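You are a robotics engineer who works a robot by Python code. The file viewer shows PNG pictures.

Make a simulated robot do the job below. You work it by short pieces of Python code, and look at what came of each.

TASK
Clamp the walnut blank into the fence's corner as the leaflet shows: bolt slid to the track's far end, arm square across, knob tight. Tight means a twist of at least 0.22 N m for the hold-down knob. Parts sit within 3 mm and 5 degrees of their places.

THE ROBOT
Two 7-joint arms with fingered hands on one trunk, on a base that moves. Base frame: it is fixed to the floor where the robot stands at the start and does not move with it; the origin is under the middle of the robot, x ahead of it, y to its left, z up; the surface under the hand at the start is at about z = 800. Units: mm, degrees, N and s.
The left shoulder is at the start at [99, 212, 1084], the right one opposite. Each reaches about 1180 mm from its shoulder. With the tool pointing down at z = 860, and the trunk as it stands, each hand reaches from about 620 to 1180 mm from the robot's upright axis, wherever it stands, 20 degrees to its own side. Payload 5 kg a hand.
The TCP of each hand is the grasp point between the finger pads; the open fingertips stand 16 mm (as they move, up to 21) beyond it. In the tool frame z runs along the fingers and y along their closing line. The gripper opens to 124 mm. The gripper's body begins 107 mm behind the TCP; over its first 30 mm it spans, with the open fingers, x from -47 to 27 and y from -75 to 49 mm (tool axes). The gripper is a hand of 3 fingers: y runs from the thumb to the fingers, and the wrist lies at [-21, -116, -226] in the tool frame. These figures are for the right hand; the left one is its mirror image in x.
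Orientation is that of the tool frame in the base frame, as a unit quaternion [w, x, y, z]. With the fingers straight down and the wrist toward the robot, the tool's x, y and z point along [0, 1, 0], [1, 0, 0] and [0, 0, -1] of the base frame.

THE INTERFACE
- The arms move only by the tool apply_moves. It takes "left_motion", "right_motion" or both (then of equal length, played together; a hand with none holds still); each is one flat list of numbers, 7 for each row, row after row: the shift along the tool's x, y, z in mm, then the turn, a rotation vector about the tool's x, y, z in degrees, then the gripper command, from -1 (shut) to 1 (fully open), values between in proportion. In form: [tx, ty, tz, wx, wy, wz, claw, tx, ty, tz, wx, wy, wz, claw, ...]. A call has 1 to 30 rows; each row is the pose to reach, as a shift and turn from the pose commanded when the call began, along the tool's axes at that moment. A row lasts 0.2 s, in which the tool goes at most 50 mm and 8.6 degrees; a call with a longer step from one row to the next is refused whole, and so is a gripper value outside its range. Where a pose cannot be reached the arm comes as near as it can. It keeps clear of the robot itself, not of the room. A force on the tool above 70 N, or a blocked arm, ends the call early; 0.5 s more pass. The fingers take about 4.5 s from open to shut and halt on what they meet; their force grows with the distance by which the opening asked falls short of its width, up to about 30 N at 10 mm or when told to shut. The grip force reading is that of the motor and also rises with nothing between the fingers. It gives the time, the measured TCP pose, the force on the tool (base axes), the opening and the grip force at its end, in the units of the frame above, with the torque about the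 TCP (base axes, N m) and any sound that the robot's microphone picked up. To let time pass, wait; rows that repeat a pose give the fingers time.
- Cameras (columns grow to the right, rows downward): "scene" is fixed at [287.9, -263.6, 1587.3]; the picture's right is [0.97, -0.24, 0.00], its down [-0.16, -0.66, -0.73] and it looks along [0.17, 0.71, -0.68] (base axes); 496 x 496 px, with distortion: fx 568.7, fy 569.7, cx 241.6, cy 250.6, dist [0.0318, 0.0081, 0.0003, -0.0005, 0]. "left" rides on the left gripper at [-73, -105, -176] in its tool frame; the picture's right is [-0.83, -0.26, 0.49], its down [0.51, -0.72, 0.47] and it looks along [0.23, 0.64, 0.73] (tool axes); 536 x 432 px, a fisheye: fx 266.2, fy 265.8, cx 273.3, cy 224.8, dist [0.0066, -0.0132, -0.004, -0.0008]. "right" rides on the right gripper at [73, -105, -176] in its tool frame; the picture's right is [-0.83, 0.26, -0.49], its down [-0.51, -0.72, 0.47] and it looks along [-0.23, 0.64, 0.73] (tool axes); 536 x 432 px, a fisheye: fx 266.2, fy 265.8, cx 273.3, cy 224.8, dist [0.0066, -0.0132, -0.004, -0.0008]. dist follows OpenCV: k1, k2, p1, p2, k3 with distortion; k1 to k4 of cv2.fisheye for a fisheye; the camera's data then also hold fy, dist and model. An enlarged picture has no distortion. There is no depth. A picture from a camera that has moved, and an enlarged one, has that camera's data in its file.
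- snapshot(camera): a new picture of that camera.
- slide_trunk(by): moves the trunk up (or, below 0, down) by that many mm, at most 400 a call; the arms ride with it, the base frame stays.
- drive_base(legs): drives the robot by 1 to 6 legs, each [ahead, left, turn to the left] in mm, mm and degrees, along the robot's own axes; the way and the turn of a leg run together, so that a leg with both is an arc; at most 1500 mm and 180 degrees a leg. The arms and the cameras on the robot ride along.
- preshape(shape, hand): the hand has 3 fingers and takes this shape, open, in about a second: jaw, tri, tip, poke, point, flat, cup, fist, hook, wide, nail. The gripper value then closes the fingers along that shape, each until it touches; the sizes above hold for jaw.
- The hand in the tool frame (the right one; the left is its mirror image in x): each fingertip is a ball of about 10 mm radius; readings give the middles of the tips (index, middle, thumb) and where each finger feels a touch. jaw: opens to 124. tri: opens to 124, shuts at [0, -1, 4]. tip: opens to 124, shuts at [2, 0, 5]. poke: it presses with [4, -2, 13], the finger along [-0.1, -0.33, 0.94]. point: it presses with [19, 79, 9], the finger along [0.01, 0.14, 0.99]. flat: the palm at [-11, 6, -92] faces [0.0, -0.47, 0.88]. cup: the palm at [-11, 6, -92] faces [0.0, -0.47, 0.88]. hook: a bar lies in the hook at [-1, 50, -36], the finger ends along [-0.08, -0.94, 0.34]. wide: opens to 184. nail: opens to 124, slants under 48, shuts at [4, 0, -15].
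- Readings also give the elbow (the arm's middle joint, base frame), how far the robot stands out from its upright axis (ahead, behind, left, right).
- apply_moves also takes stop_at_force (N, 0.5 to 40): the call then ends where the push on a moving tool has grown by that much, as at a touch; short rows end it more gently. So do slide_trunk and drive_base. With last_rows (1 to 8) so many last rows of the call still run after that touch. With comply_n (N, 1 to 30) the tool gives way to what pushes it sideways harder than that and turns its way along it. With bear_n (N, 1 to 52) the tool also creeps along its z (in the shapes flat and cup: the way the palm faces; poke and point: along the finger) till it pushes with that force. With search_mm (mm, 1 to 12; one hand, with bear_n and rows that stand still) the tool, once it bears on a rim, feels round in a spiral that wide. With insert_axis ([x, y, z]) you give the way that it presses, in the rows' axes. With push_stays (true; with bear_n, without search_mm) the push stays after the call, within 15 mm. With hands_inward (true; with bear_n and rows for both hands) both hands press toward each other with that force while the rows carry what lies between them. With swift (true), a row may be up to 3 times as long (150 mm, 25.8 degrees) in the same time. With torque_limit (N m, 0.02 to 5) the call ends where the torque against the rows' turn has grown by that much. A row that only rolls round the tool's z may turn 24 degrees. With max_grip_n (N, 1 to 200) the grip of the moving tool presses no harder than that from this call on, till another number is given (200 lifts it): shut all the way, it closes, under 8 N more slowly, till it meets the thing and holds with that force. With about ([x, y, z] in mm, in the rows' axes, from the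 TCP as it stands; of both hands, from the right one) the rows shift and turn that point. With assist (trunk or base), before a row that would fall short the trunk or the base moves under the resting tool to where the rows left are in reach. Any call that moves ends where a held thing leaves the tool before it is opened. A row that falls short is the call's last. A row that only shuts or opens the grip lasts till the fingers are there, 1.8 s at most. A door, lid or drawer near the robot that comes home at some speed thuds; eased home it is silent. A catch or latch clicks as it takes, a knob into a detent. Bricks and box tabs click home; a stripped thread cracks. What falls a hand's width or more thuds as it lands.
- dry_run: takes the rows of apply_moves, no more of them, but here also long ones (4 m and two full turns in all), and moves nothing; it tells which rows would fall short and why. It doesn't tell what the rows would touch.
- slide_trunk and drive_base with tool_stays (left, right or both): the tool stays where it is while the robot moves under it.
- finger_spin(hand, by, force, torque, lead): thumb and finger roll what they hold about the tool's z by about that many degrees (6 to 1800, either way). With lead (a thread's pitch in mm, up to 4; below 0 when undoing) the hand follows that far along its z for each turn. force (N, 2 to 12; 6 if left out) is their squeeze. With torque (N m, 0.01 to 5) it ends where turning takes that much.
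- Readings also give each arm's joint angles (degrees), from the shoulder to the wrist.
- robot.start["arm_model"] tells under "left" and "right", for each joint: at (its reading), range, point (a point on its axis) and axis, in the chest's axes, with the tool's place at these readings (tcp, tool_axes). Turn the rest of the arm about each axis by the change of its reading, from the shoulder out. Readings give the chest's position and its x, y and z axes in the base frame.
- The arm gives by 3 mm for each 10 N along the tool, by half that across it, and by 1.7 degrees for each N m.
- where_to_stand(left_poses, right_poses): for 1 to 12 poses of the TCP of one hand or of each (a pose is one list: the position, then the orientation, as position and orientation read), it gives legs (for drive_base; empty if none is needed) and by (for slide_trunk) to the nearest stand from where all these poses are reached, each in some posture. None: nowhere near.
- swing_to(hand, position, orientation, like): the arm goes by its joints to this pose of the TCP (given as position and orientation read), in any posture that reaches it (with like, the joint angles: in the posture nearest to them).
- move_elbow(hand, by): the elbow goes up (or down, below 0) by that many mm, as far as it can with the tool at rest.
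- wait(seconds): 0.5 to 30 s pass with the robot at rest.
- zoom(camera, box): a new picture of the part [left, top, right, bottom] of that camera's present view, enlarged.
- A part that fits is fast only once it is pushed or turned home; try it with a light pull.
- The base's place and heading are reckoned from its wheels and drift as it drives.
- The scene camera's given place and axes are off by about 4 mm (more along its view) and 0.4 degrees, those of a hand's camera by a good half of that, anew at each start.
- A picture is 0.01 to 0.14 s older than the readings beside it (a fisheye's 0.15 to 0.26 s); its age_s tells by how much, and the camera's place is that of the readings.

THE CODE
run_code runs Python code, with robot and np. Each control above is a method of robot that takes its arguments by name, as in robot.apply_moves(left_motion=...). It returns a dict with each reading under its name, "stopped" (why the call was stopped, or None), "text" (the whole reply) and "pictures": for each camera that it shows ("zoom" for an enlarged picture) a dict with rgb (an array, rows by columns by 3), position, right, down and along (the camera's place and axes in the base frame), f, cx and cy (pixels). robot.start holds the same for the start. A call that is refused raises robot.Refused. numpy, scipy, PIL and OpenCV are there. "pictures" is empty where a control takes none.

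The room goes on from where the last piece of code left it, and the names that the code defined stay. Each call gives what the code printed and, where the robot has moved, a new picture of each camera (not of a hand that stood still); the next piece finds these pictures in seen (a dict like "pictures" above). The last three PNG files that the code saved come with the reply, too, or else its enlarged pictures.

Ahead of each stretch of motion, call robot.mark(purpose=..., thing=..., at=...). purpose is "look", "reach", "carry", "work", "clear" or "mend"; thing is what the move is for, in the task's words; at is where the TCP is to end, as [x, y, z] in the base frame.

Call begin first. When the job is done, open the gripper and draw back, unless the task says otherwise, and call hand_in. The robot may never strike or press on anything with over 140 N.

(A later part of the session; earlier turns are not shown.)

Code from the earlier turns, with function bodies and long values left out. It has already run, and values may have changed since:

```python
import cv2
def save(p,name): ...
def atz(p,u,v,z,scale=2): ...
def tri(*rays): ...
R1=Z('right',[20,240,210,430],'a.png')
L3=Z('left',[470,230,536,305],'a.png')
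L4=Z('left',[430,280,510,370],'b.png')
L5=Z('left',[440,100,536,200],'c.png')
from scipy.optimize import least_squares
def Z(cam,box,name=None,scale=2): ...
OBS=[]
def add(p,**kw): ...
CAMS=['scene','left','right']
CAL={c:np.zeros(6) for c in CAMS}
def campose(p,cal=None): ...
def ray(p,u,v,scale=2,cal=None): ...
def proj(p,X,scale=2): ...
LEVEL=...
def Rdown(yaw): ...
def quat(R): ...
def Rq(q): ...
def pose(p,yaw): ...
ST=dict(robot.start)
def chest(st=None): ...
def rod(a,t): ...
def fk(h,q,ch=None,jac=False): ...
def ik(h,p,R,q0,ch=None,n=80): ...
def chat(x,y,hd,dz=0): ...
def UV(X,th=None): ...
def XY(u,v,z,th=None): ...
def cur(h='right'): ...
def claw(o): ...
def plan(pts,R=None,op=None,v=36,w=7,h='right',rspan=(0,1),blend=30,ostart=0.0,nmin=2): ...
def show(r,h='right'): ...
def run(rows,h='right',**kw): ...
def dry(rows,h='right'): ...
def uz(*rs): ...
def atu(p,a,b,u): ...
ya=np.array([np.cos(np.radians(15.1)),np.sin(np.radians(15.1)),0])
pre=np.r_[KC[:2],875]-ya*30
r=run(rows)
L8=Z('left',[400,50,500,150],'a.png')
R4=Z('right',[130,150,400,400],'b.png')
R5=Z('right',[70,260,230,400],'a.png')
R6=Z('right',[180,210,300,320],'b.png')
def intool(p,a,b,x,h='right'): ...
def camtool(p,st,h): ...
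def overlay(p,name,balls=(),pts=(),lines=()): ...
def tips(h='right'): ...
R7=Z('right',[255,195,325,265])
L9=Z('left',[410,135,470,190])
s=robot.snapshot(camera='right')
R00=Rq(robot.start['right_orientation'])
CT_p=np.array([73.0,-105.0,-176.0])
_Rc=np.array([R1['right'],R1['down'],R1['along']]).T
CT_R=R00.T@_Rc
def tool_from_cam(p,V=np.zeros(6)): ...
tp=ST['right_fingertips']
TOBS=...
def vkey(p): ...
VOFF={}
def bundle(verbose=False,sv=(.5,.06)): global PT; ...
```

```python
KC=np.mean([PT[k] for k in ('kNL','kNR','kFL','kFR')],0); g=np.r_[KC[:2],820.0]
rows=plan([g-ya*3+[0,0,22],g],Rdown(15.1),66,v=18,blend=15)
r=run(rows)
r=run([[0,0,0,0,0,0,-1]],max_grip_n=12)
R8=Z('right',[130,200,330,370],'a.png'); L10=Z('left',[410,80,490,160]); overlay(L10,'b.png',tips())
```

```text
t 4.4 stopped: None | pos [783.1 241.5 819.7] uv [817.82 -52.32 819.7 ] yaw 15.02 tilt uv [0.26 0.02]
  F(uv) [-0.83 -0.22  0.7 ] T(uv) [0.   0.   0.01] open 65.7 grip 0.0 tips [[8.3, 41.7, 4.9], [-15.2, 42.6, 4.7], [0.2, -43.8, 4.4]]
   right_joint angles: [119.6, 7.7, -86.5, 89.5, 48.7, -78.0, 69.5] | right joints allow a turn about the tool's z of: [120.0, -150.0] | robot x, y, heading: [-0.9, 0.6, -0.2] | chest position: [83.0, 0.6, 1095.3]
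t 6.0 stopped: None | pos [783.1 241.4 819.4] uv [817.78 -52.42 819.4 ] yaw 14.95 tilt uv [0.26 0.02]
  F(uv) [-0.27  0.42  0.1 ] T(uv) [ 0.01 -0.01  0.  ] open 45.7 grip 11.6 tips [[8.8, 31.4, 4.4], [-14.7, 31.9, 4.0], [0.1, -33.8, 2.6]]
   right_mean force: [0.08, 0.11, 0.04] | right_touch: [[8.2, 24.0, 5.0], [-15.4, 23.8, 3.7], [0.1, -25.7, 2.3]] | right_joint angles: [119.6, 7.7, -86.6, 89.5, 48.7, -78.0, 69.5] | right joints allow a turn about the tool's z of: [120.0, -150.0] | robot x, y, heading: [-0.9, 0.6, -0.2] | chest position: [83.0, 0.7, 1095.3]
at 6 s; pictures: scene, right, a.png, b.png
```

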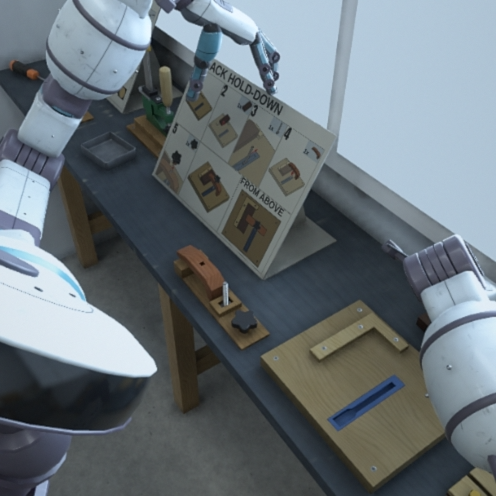

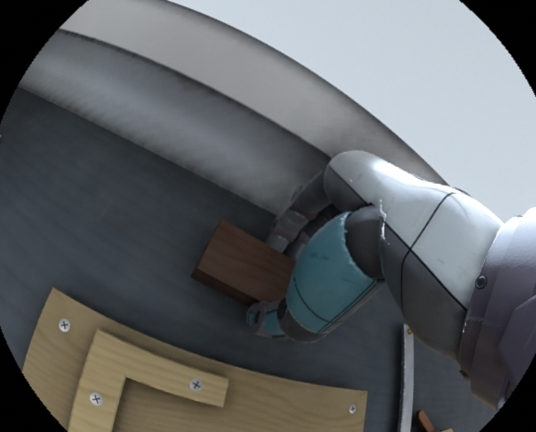

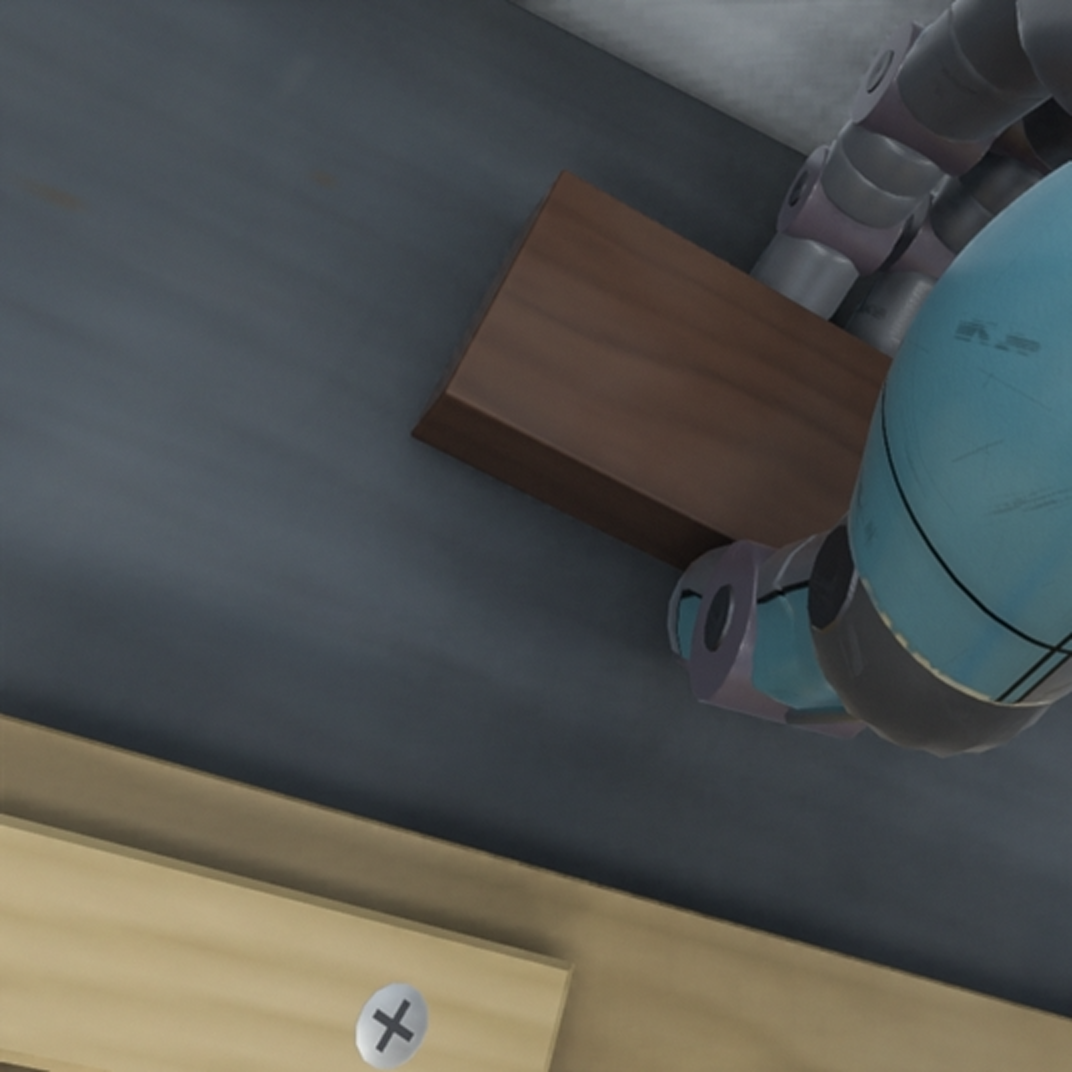

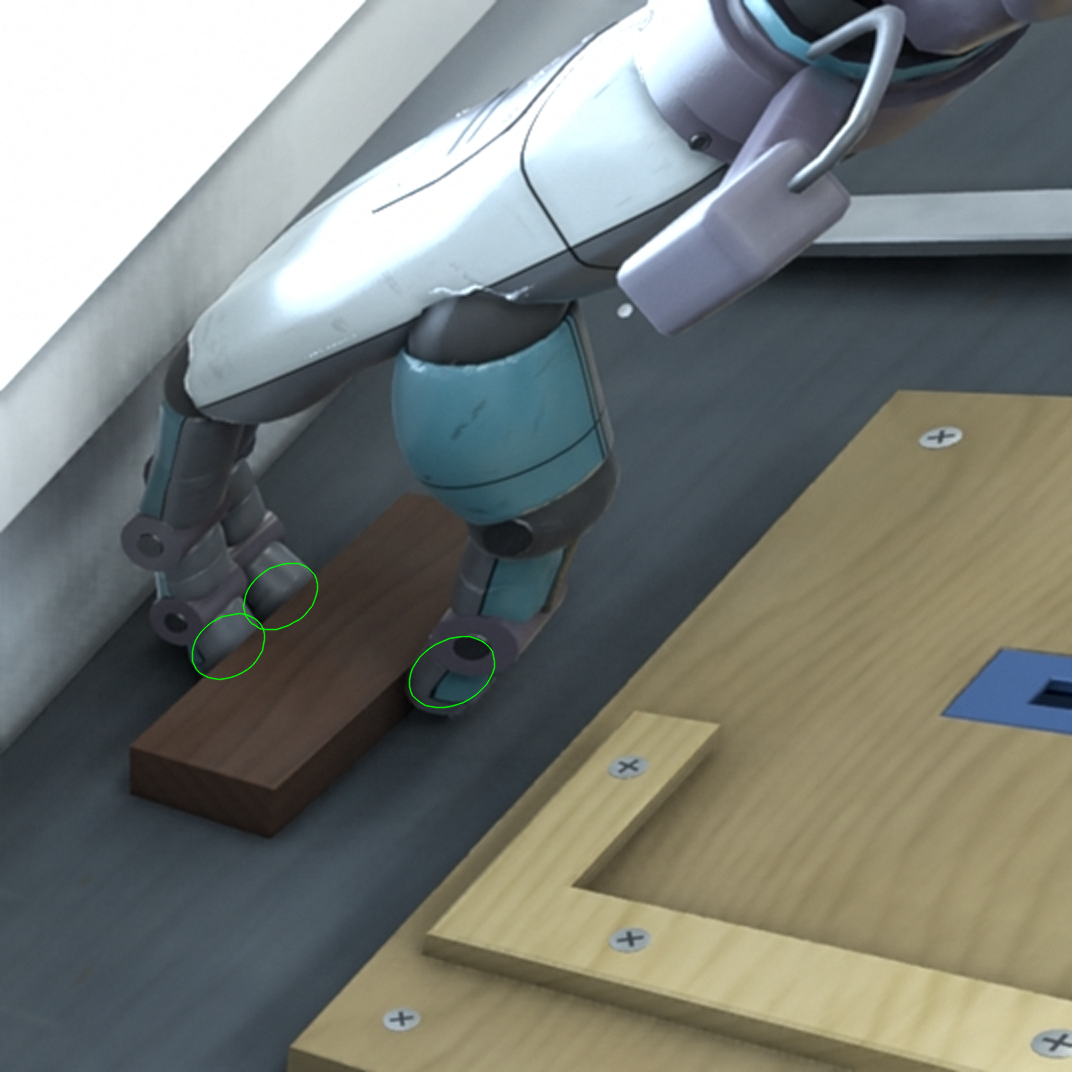

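```python
add(R8,kNL=(446,391),kNLb=(411,434),kFL=(565,170),f3=(392,1025))
R9=Z('right',[40,280,240,420],'c.png')
tgt=XY(643,-1,848)
robot.mark(purpose='carry',thing='walnut blank',at=[float(x) for x in XY(649,5.7,845)])
rows=plan([XY(810,-52,878),XY(643,-1,878),tgt],Rdown(110.8),v=30,w=8,rspan=(0.12,0.92),blend=35); print(len(rows))
for row in rows: row[6]=-1
r=run(rows)
R10=Z('right',[100,170,400,420],'a.png'); L11=Z('left',[435,110,536,210]); overlay(L11,'b.png',tips())
```

```text
20
t 10.4 stopped: None | pos [602.7 227.3 850.6] uv [644.14  -1.54 850.6 ] yaw 110.98 tilt uv [0.04 0.23]
  F(uv) [ 0.55 -0.53 -1.  ] T(uv) [-0.   -0.01  0.  ] open 44.7 grip 12.2 tips [[9.0, 29.3, 4.8], [-15.9, 30.5, 3.7], [0.5, -35.1, 4.3]]
   right_touch: [[8.7, 24.2, 5.6], [-17.0, 22.3, 4.1], [-0.4, -26.3, 4.7]] | right_joint angles: [114.8, 14.6, -77.4, 98.0, 98.8, -68.6, -31.6] | right joints allow a turn about the tool's z of: [190.0, -150.0] | robot x, y, heading: [-0.9, 0.6, -0.2] | chest position: [82.9, 0.7, 1095.7]
at 10 s; pictures: scene, right, c.png, a.png, b.png
```

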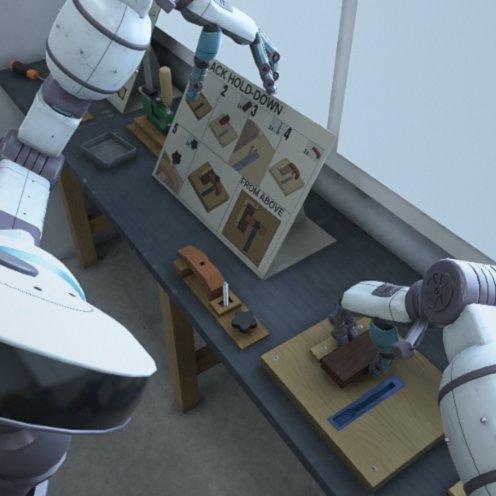

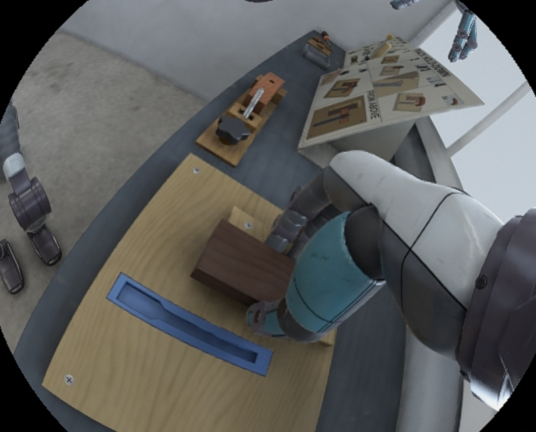

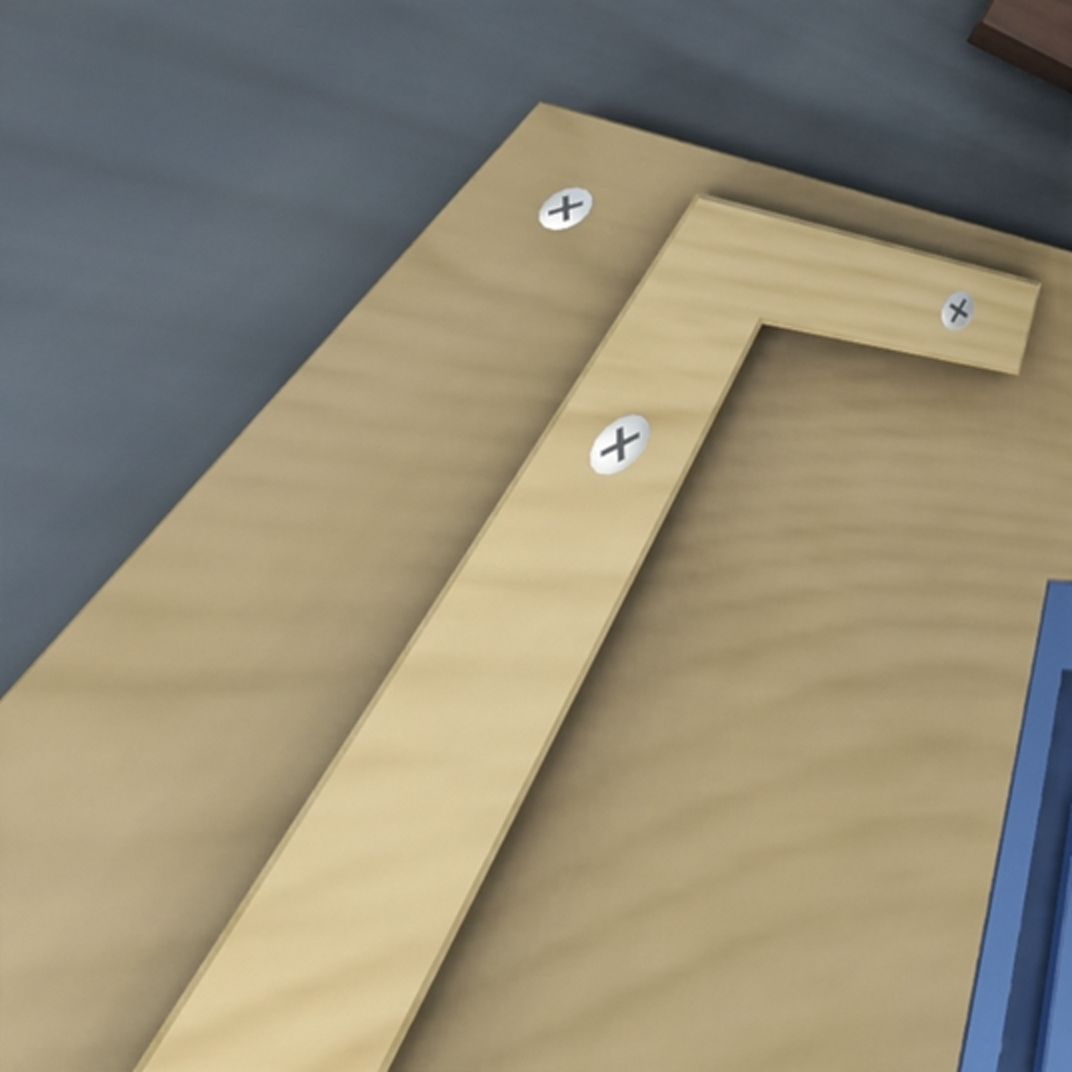

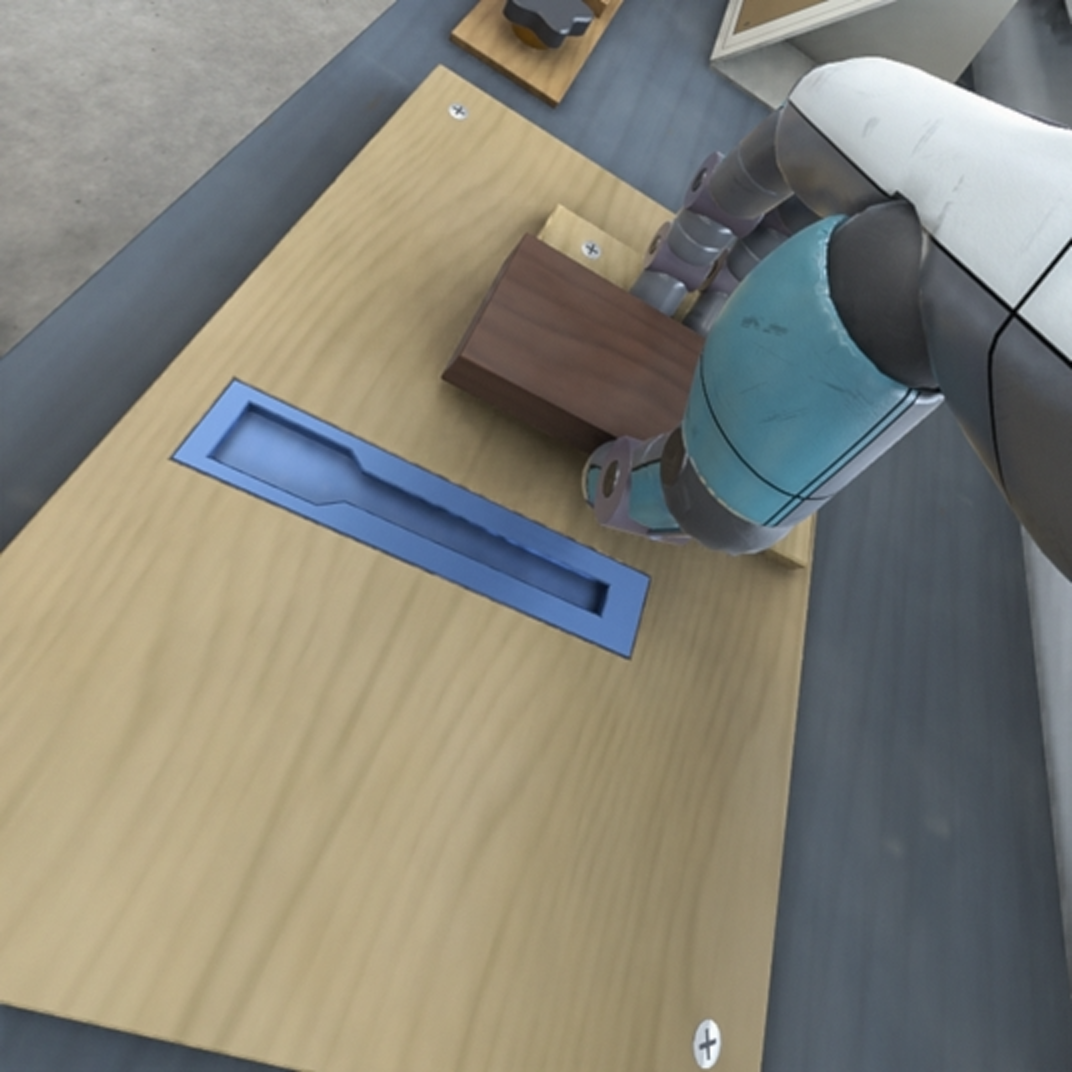

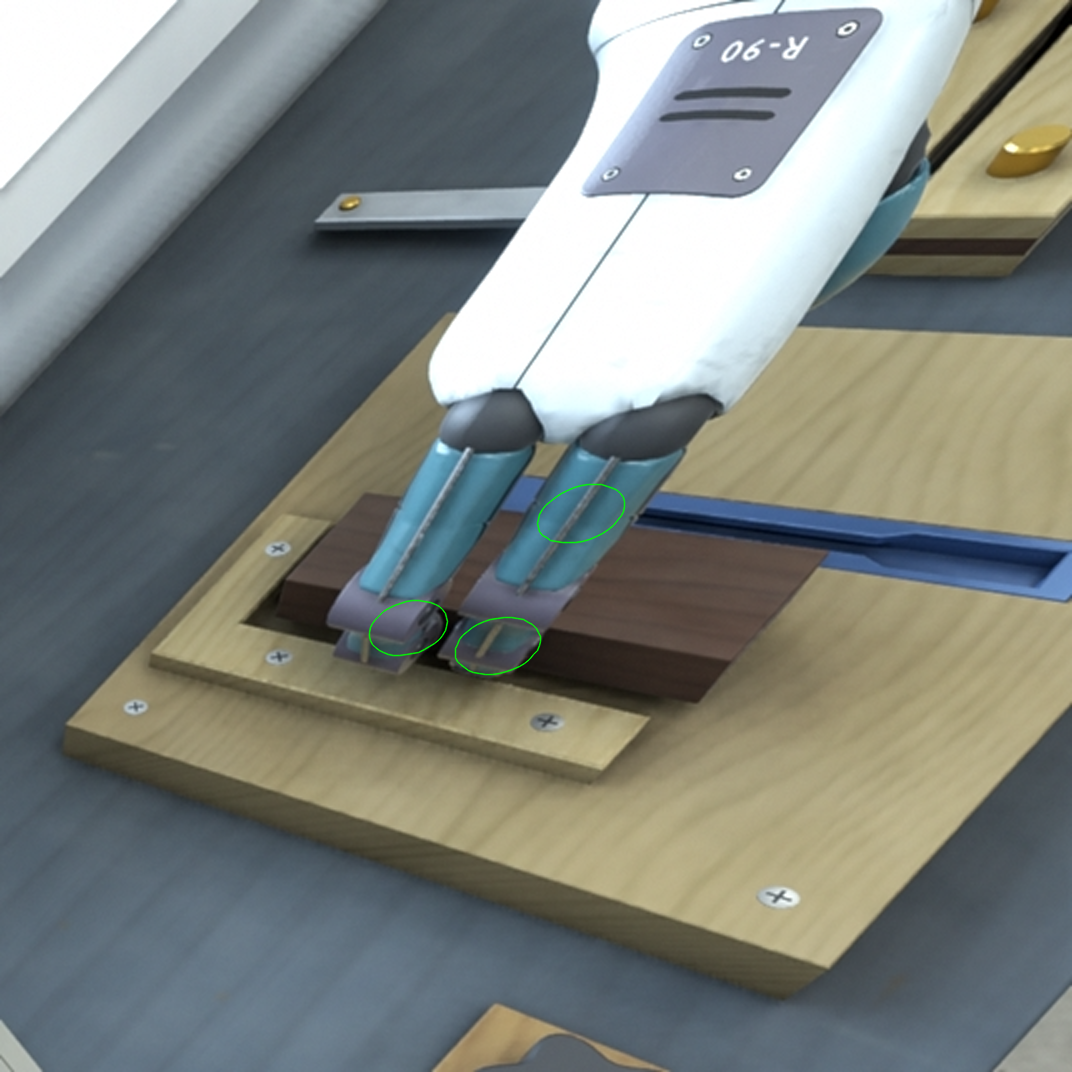

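```python
add(R9,scrFL=(565,208),f1=(620,444),f3=(958,311),bFL=(541,101))
add(R10,scrNL=(458,110),f2=(591,249),tNL=(235,377),tNR=(170,459),tFL=(651,576),tFR=(630,659),scrFR=(707,1043),bNL=(441,64))
R11=Z('right',[95,255,200,345],'a.png'); R12=Z('right',[200,310,290,390],'b.png'); R13=Z('right',[185,65,300,180],'c.png')
```

```text
at 10 s; pictures: a.png, b.png, c.png
```

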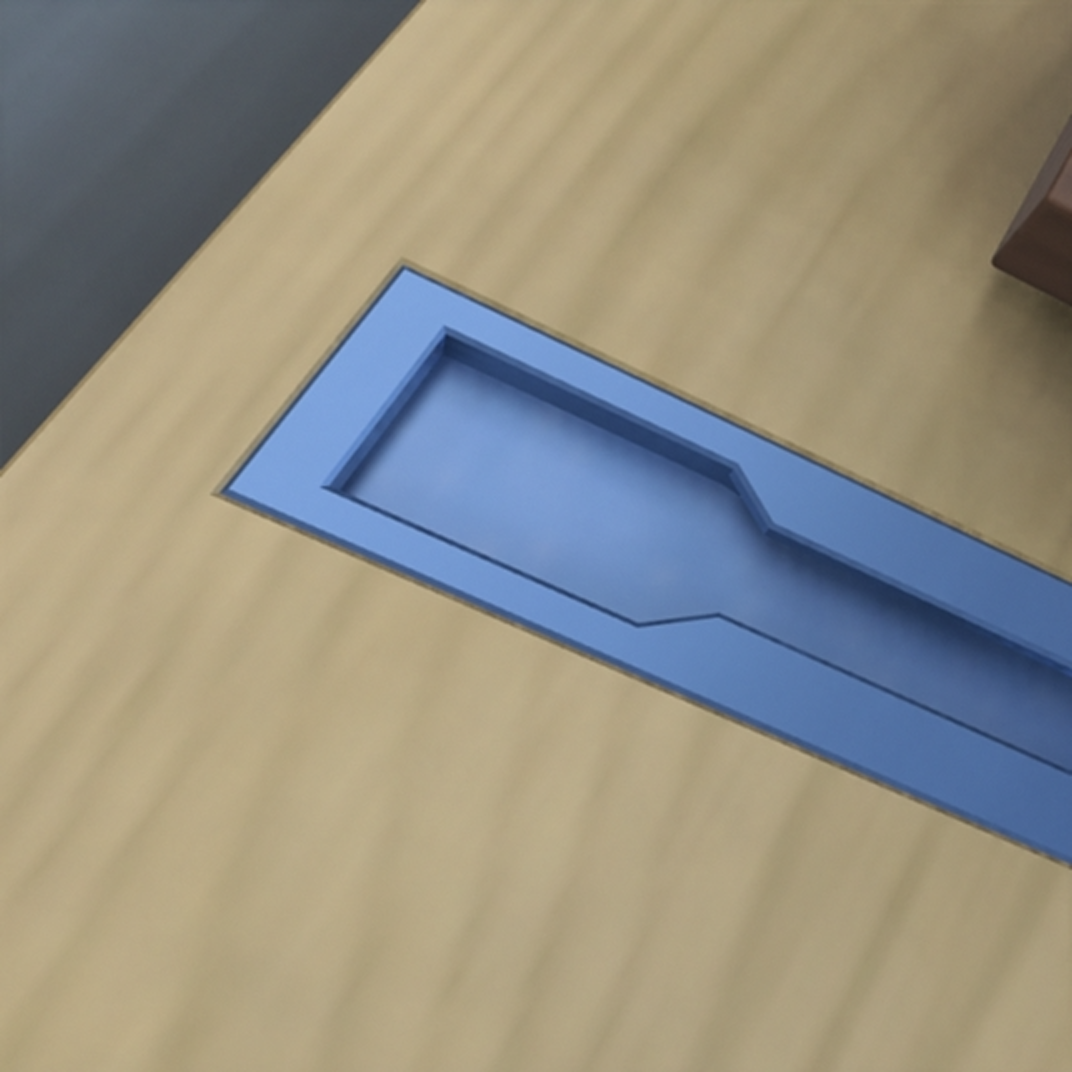

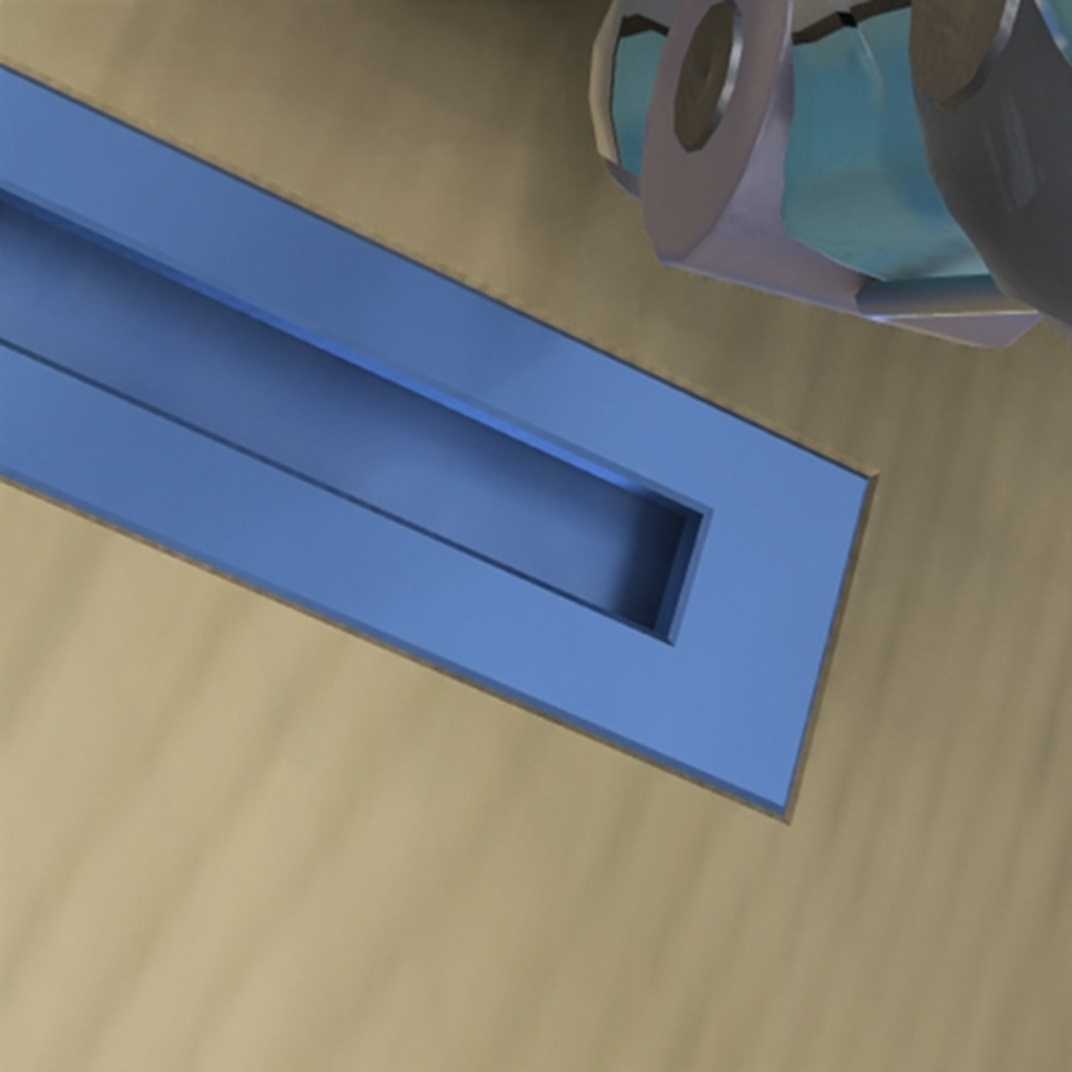

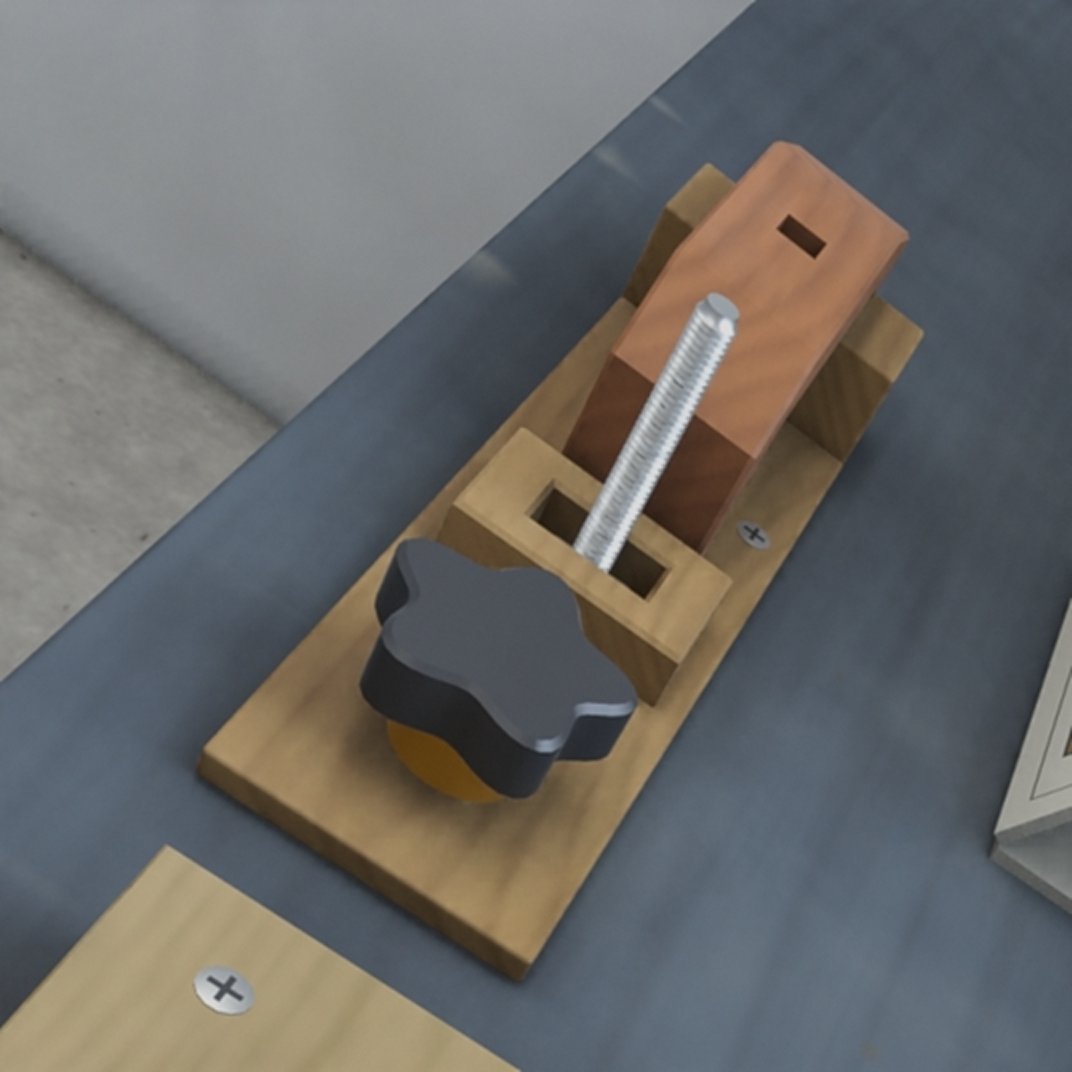

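```python
add(R11,tNL=(404,264),tNR=(220,492)); add(R12,tFL=(872,477),tFR=(787,818))
add(R13,scrNL=(224,990),bNL=(165,847),btop=(722,305),hNL=(789,214),hFL=(827,243),hFR=(816,260),hNR=(777,230),pNL=(554,479),pFL=(671,569),pFR=(647,601),pNR=(528,515),aNR=(614,353),aFR=(753,459),trNR=(204,751),trFR=(530,963),tscr=(754,534))
add(L3,tscr=(37,717)); add(L4,tscr=(328,287))
bundle()
for k in PT: print(k,UV(PT[k]),end='; ')
def rayv(p,a,b):
    return ray(p,a,b,cal={p['cam']:CAL[p['cam']]+VOFF.get(vkey(p),0)})
def atz(p,a,b,z):
    o,d=rayv(p,a,b); return o+d*(z-o[2])/d[2]
ZB=PT['tFL'][2]; print()
for n,p,uv in [('pocket NL',R11,(445,332)),('NR',R11,(329,487)),('FL',R11,(734,467)),('FR',R11,(638,623)),('neck L',R11,(769,529)),('neck R',R11,(719,613)),('end L',R12,(703,514)),('end R',R12,(669,640))]: print(n,UV(atz(p,*uv,ZB-0.5)))
print('blank near-left top',*[UV(tri(rayv(R10,527,234),rayv(L11,731,661))[0])],'near right top',UV(tri(rayv(R10,461,354),rayv(L11,827,550))[0]))
zt=tri(rayv(R10,527,234),rayv(L11,731,661))[0][2]
print('far left',UV(atz(L11,285,580,zt)),'far right',UV(atz(L11,363,493,zt)))
```

```text
cost 93.20811512211625 180 {'scene': array([-1.11, -0.82,  1.27, -0.06,  0.07, -0.12]), 'left': array([ 1.02,  0.22, -0.24, -0.14,  0.11,  0.1 ]), 'right': array([-0.34, -0.38, -3.87, -0.27,  0.  , -0.02])}
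[[ 0.1   0.02 -0.01 -0.01  0.01  0.01]
 [ 0.2  -0.03 -0.47 -0.01 -0.01 -0.01]
 [ 0.02  0.49  0.55 -0.01 -0.   -0.02]
 [ 0.12 -1.27 -1.28  0.02  0.01  0.02]
 [-0.52  0.39  0.74 -0.04 -0.01  0.01]]
aFL [555.75 377.86 837.79]; aFR [555.51 252.53 837.59]; aNL [524.76 377.59 838.24]; aNR [524.72 252.44 837.98]; atF [554.9  271.68 851.59]; atN [525.52 271.99 852.42]; bFL [739.05  95.54 823.89]; bFR [ 738.44 -164.23  823.96]; bNL [519.74  95.87 823.93]; bNLb [519.76  95.92 801.74]; bNR [ 519.32 -163.48  824.  ]; btop [539.88 231.2  867.49]; f1 [689.22  43.8  835.08]; f2 [609.23  44.05 835.  ]; f3 [718.93  -9.18 835.07]; fin [709.07  30.86 833.59]; hFL [544.75 312.42 852.25]; hFR [544.71 303.47 852.32]; hNL [535.56 312.48 852.11]; hNR [535.63 303.47 852.13]; kFL [846.16   5.28 821.59]; kFR [ 834.15 -113.27  821.5 ]; kNL [797.59  10.04 821.62]; kNLb [797.24  10.22 801.47]; kNR [ 785.56 -108.39  821.47]; pFL [553.3  237.87 817.72]; pFR [553.2  223.26 818.31]; pNL [527.27 238.06 818.  ]; pNR [526.97 223.47 817.85]; scrFL [721.22  77.76 824.92]; scrFR [ 720.85 -145.94  824.91]; scrNL [537.45  78.18 824.87]; scrNR [ 537.   -145.68  824.85]; tFL [673.99 -52.14 824.49]; tFR [673.99 -75.92 824.48]; tNL [534.34 -51.79 824.49]; tNR [534.27 -75.69 824.46]; trFR [569.36 136.25 805.44]; trNR [510.06 136.27 805.46]; tscr [562.09 285.88 806.68]; 
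pocket NL [541.17 -55.7  823.99]
NR [541.32 -71.82 823.99]
FL [571.12 -55.69 823.99]
FR [571.08 -71.81 823.99]
neck L [577.19 -59.55 823.99]
neck R [577.12 -68.23 823.99]
end L [661.01 -59.66 823.99]
end R [661.19 -68.5  823.99]
blank near-left top [583.13  20.83 853.3 ] near right top [583.57 -28.14 853.97]
far left [702.2   23.14 853.3 ] far right [702.81 -25.9  853.3 ]
at 10 s; pictures: none, as the robot has not moved
```

```python
def rel(du,dv,dz,dyaw=0,c=-1,h='right'):
    p0,R0=cur(h); return list(R0.T@XY(du,dv,dz))+list(R0.T@np.array([0,0,dyaw]))+[c]
rows=[rel(2.5,3.5,-1.5,-0.6),rel(5,7,-3,-1.2)]+[rel(5,7,-3-1.0*i,-1.2) for i in range(1,8)]
r=run(rows,stop_at_force=2.5)
L12=Z('left',[450,140,520,215],'a.png'); S5=Z('scene',[305,310,395,400],'b.png')
```

```text
t 11.4 stopped: stopped in row 3 (right hand): the force on the tool changed by as much as was asked; the commanded pose now lies on the row's line, as far along as the tool got | pos [603.9 228.4 848.3] uv [645.65  -0.93 848.3 ] yaw 110.87 tilt uv [0.04 0.23]
  F(uv) [ 0.86 -0.54 -0.6 ] T(uv) [ 0.01 -0.01  0.02] open 44.6 grip 12.6 tips [[9.0, 29.3, 4.8], [-14.7, 31.8, 3.9], [0.5, -35.1, 4.3]]
   right_touch: [[8.9, 24.3, 5.5], [-16.2, 22.7, 3.9], [-0.1, -27.0, 3.5]] | right_joint angles: [114.6, 14.3, -77.4, 97.7, 98.6, -68.6, -31.5] | right joints allow a turn about the tool's z of: [190.0, -150.0] | robot x, y, heading: [-0.9, 0.6, -0.2] | chest position: [82.9, 0.7, 1095.7] | stopped in row 3 (right hand): the force on the tool changed by as much as was asked; the commanded pose now lies on the row's line, as far along as the tool got
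at 11 s; pictures: scene, a.png, b.png
```

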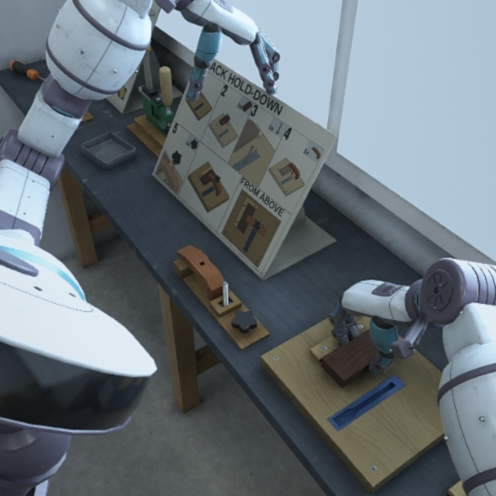

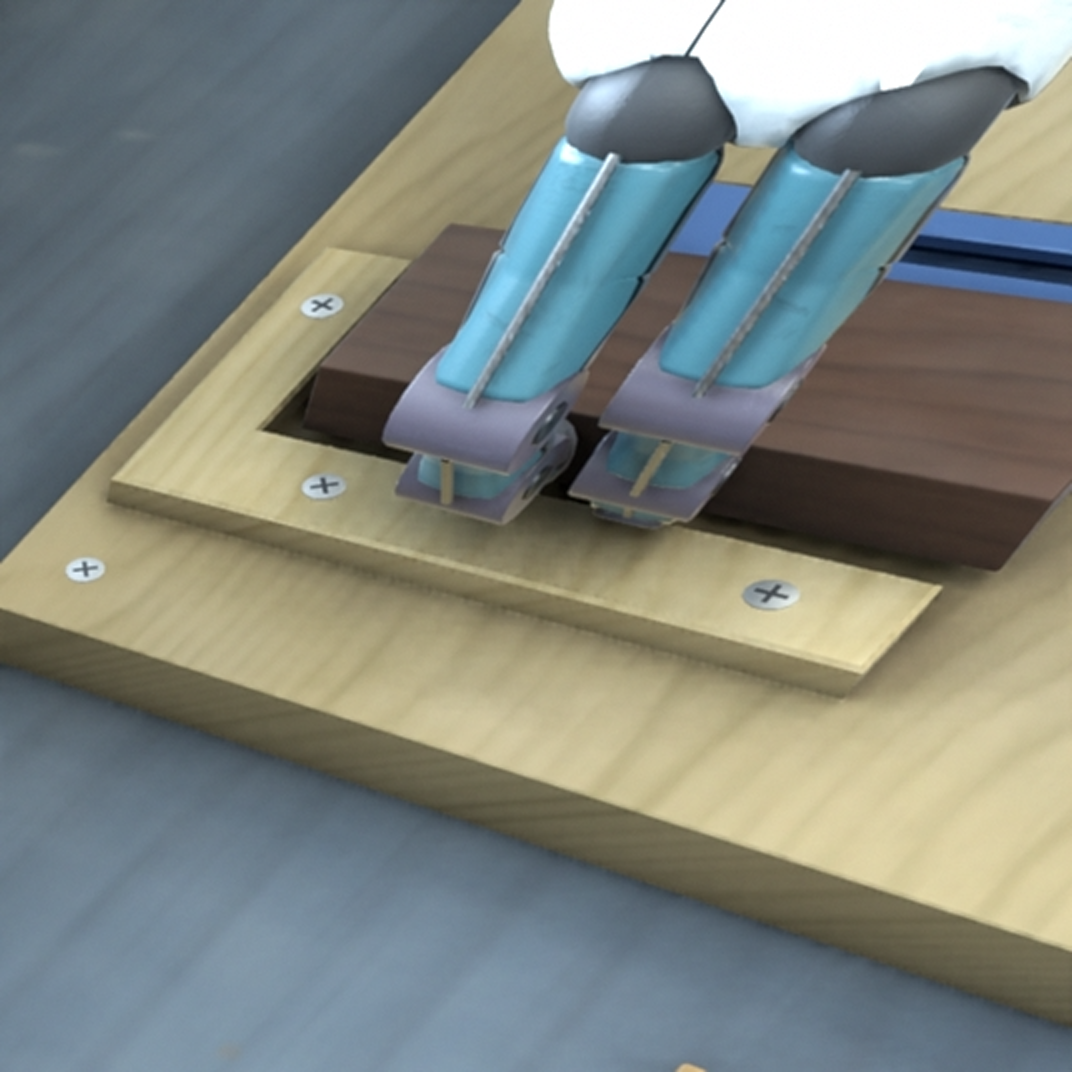

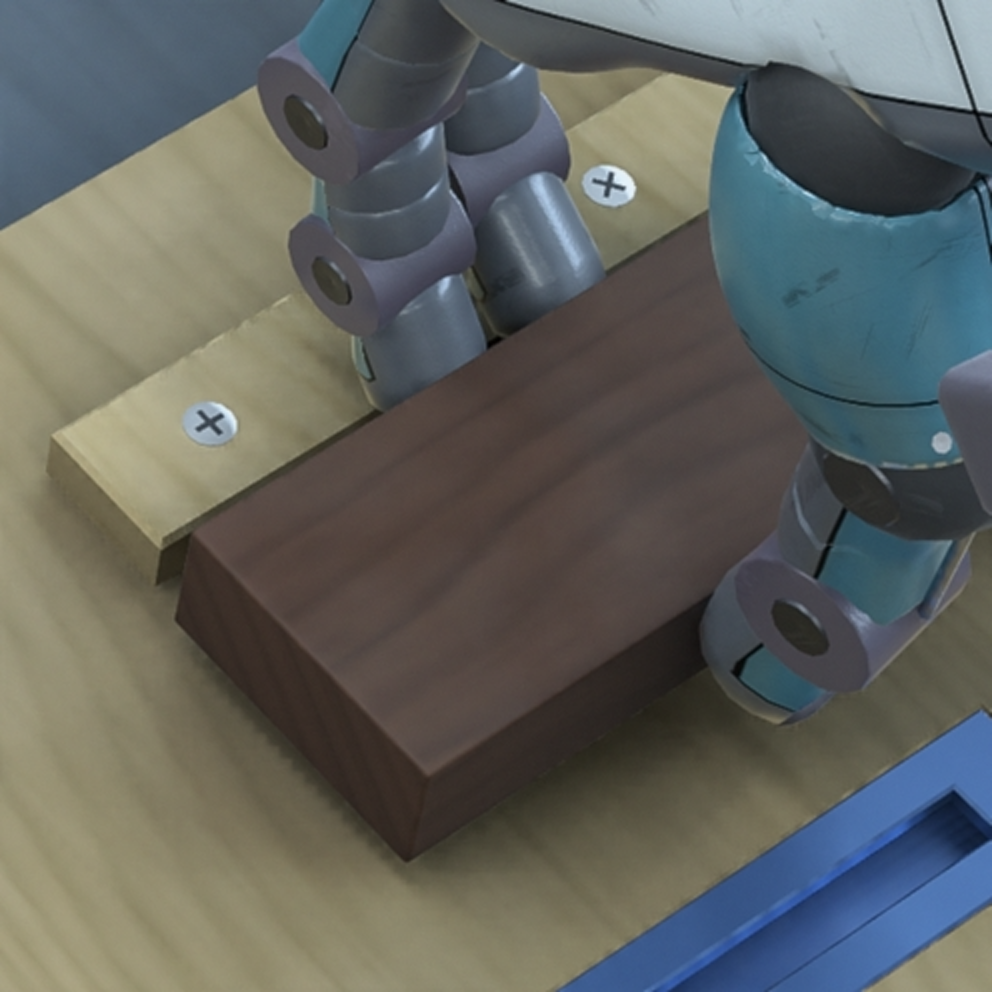

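```python
R14=Z('right',[170,195,290,315],'a.png'); L13=Z('left',[450,140,536,226],'b.png')
```

```text
at 11 s; pictures: a.png, b.png
```

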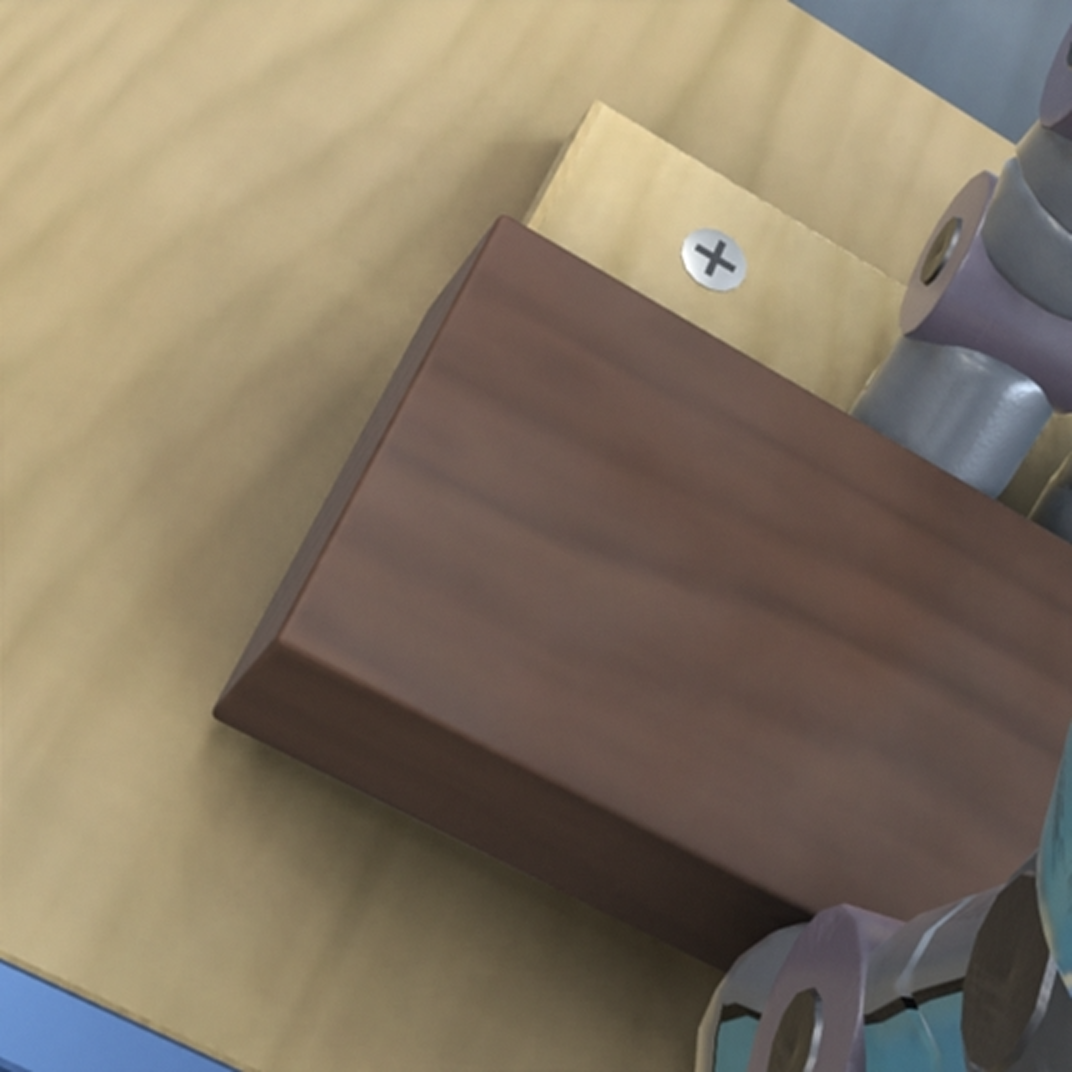

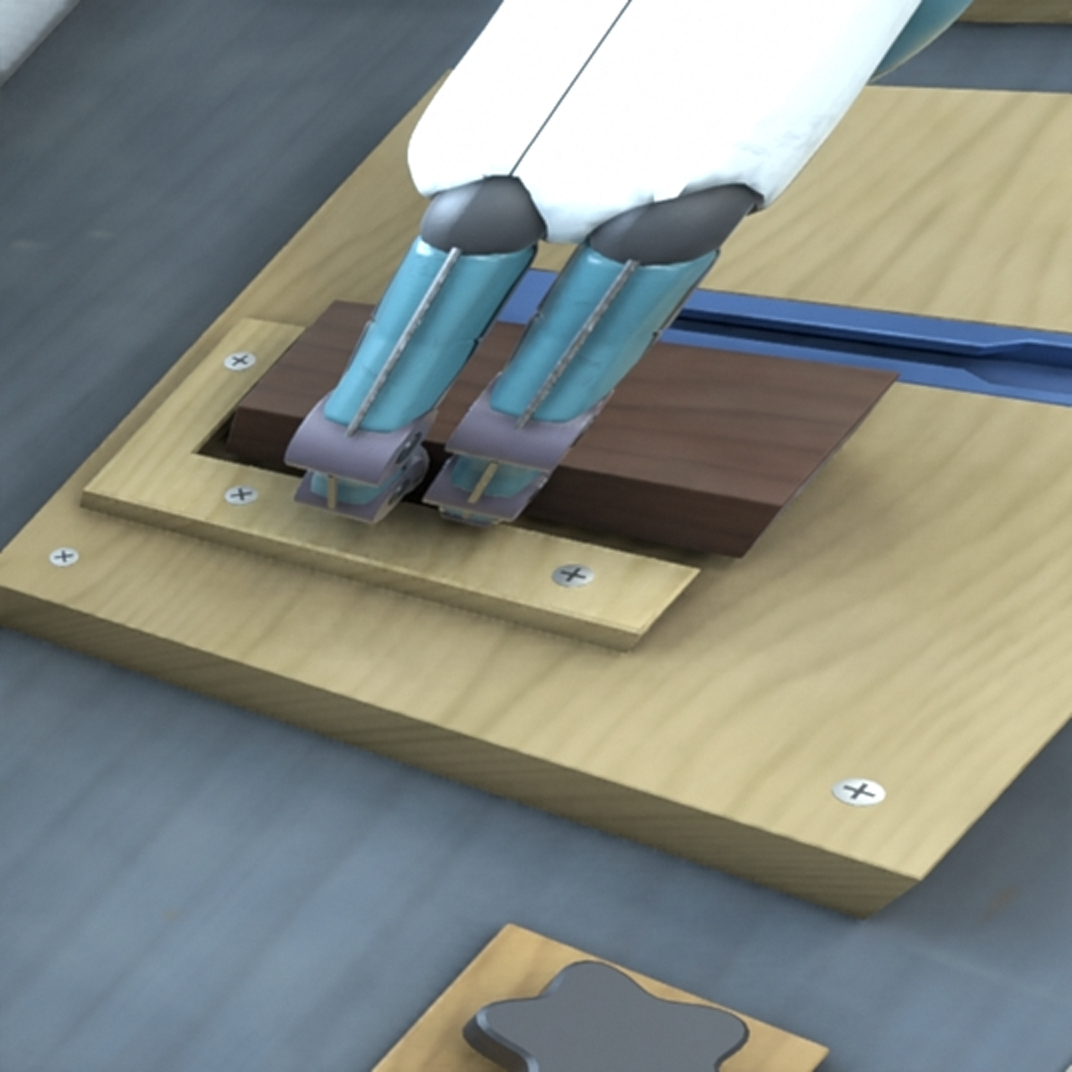

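```python
def T2(*a):
    x,e=tri(*[rayv(*b) for b in a]); return UV(x),e
print('NL top',T2((S5,195,533),(L13,778,506)),T2((S5,195,533),(L13,778,506),(R14,501,214)))
print('NR top',T2((S5,429,776),(L13,900,373)),T2((S5,429,776),(L13,900,373),(R14,279,639)))
print('NL bot',T2((S5,175,621),(L13,741,558)))
print('fence end',T2((S5,161,548),(L13,699,569)), 'f2',T2((S5,210,423),(L13,573,575)))
for z in (849,851,853): print(z,UV(atz(L13,236,406,z)),UV(atz(L13,334,300,z)),UV(atz(S5,708,211,z)),UV(atz(R14,1071,541,z)))
```

```text
NL top (array([585.57,  21.83, 851.06]), [0.08, 0.08]) (array([585.28,  21.88, 851.23]), [0.31, 0.25, 0.47])
NR top (array([585.59, -27.45, 850.86]), [0.2, 0.2]) (array([585.58, -27.58, 850.75]), [0.27, 0.19, 0.18])
NL bot (array([584.68,  22.02, 830.29]), [0.06, 0.06])
fence end (array([589.56,  31.36, 833.54]), [0.03, 0.03]) f2 (array([609.35,  43.84, 834.82]), [0.08, 0.08])
849 [705.13  22.45 849.  ] [705.04 -26.66 849.  ] [688.4   24.25 849.  ] [654.78  24.24 849.  ]
851 [704.49  24.28 851.  ] [704.4  -24.59 851.  ] [687.01  23.24 851.  ] [653.85  22.76 851.  ]
853 [703.85  26.11 853.  ] [703.75 -22.53 853.  ] [685.62  22.24 853.  ] [652.93  21.27 853.  ]
at 11 s; pictures: none, as the robot has not moved
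```

```python
rows=[]
for f in (0.2,0.45,0.7,0.88,1.0):
    row=rel(5.2*f,7.7*f,0.5*min(1,2*f),-0.9*f); row[3]=-6*f; rows.append(row)
r=run(rows,stop_at_force=7,about=[-3,30.5,4.4])
L12=Z('left',[450,140,536,226],'a.png'); S5=Z('scene',[305,310,395,400],'b.png')
```

```text
t 12.9 stopped: None | pos [605.  236.9 846.8] uv [649.69   6.62 846.8 ] yaw 109.71 tilt uv [0.03 6.17]
  F(uv) [-0.26 -0.97  1.2 ] T(uv) [-0.04 -0.01  0.02] open 44.6 grip 11.8 tips [[9.0, 29.3, 4.8], [-16.8, 30.4, 3.6], [0.5, -35.1, 4.3]]
   right_touch: [[8.0, 23.4, 4.9], [-16.9, 22.8, 4.3], [0.1, -25.7, 4.3]] | right_joint angles: [111.4, 15.4, -75.2, 97.7, 99.7, -65.2, -33.4] | right joints allow a turn about the tool's z of: [190.0, -150.0] | robot x, y, heading: [-0.9, 0.6, -0.2] | chest position: [82.8, 0.4, 1095.8]
at 13 s; pictures: scene, right, a.png, b.png
```

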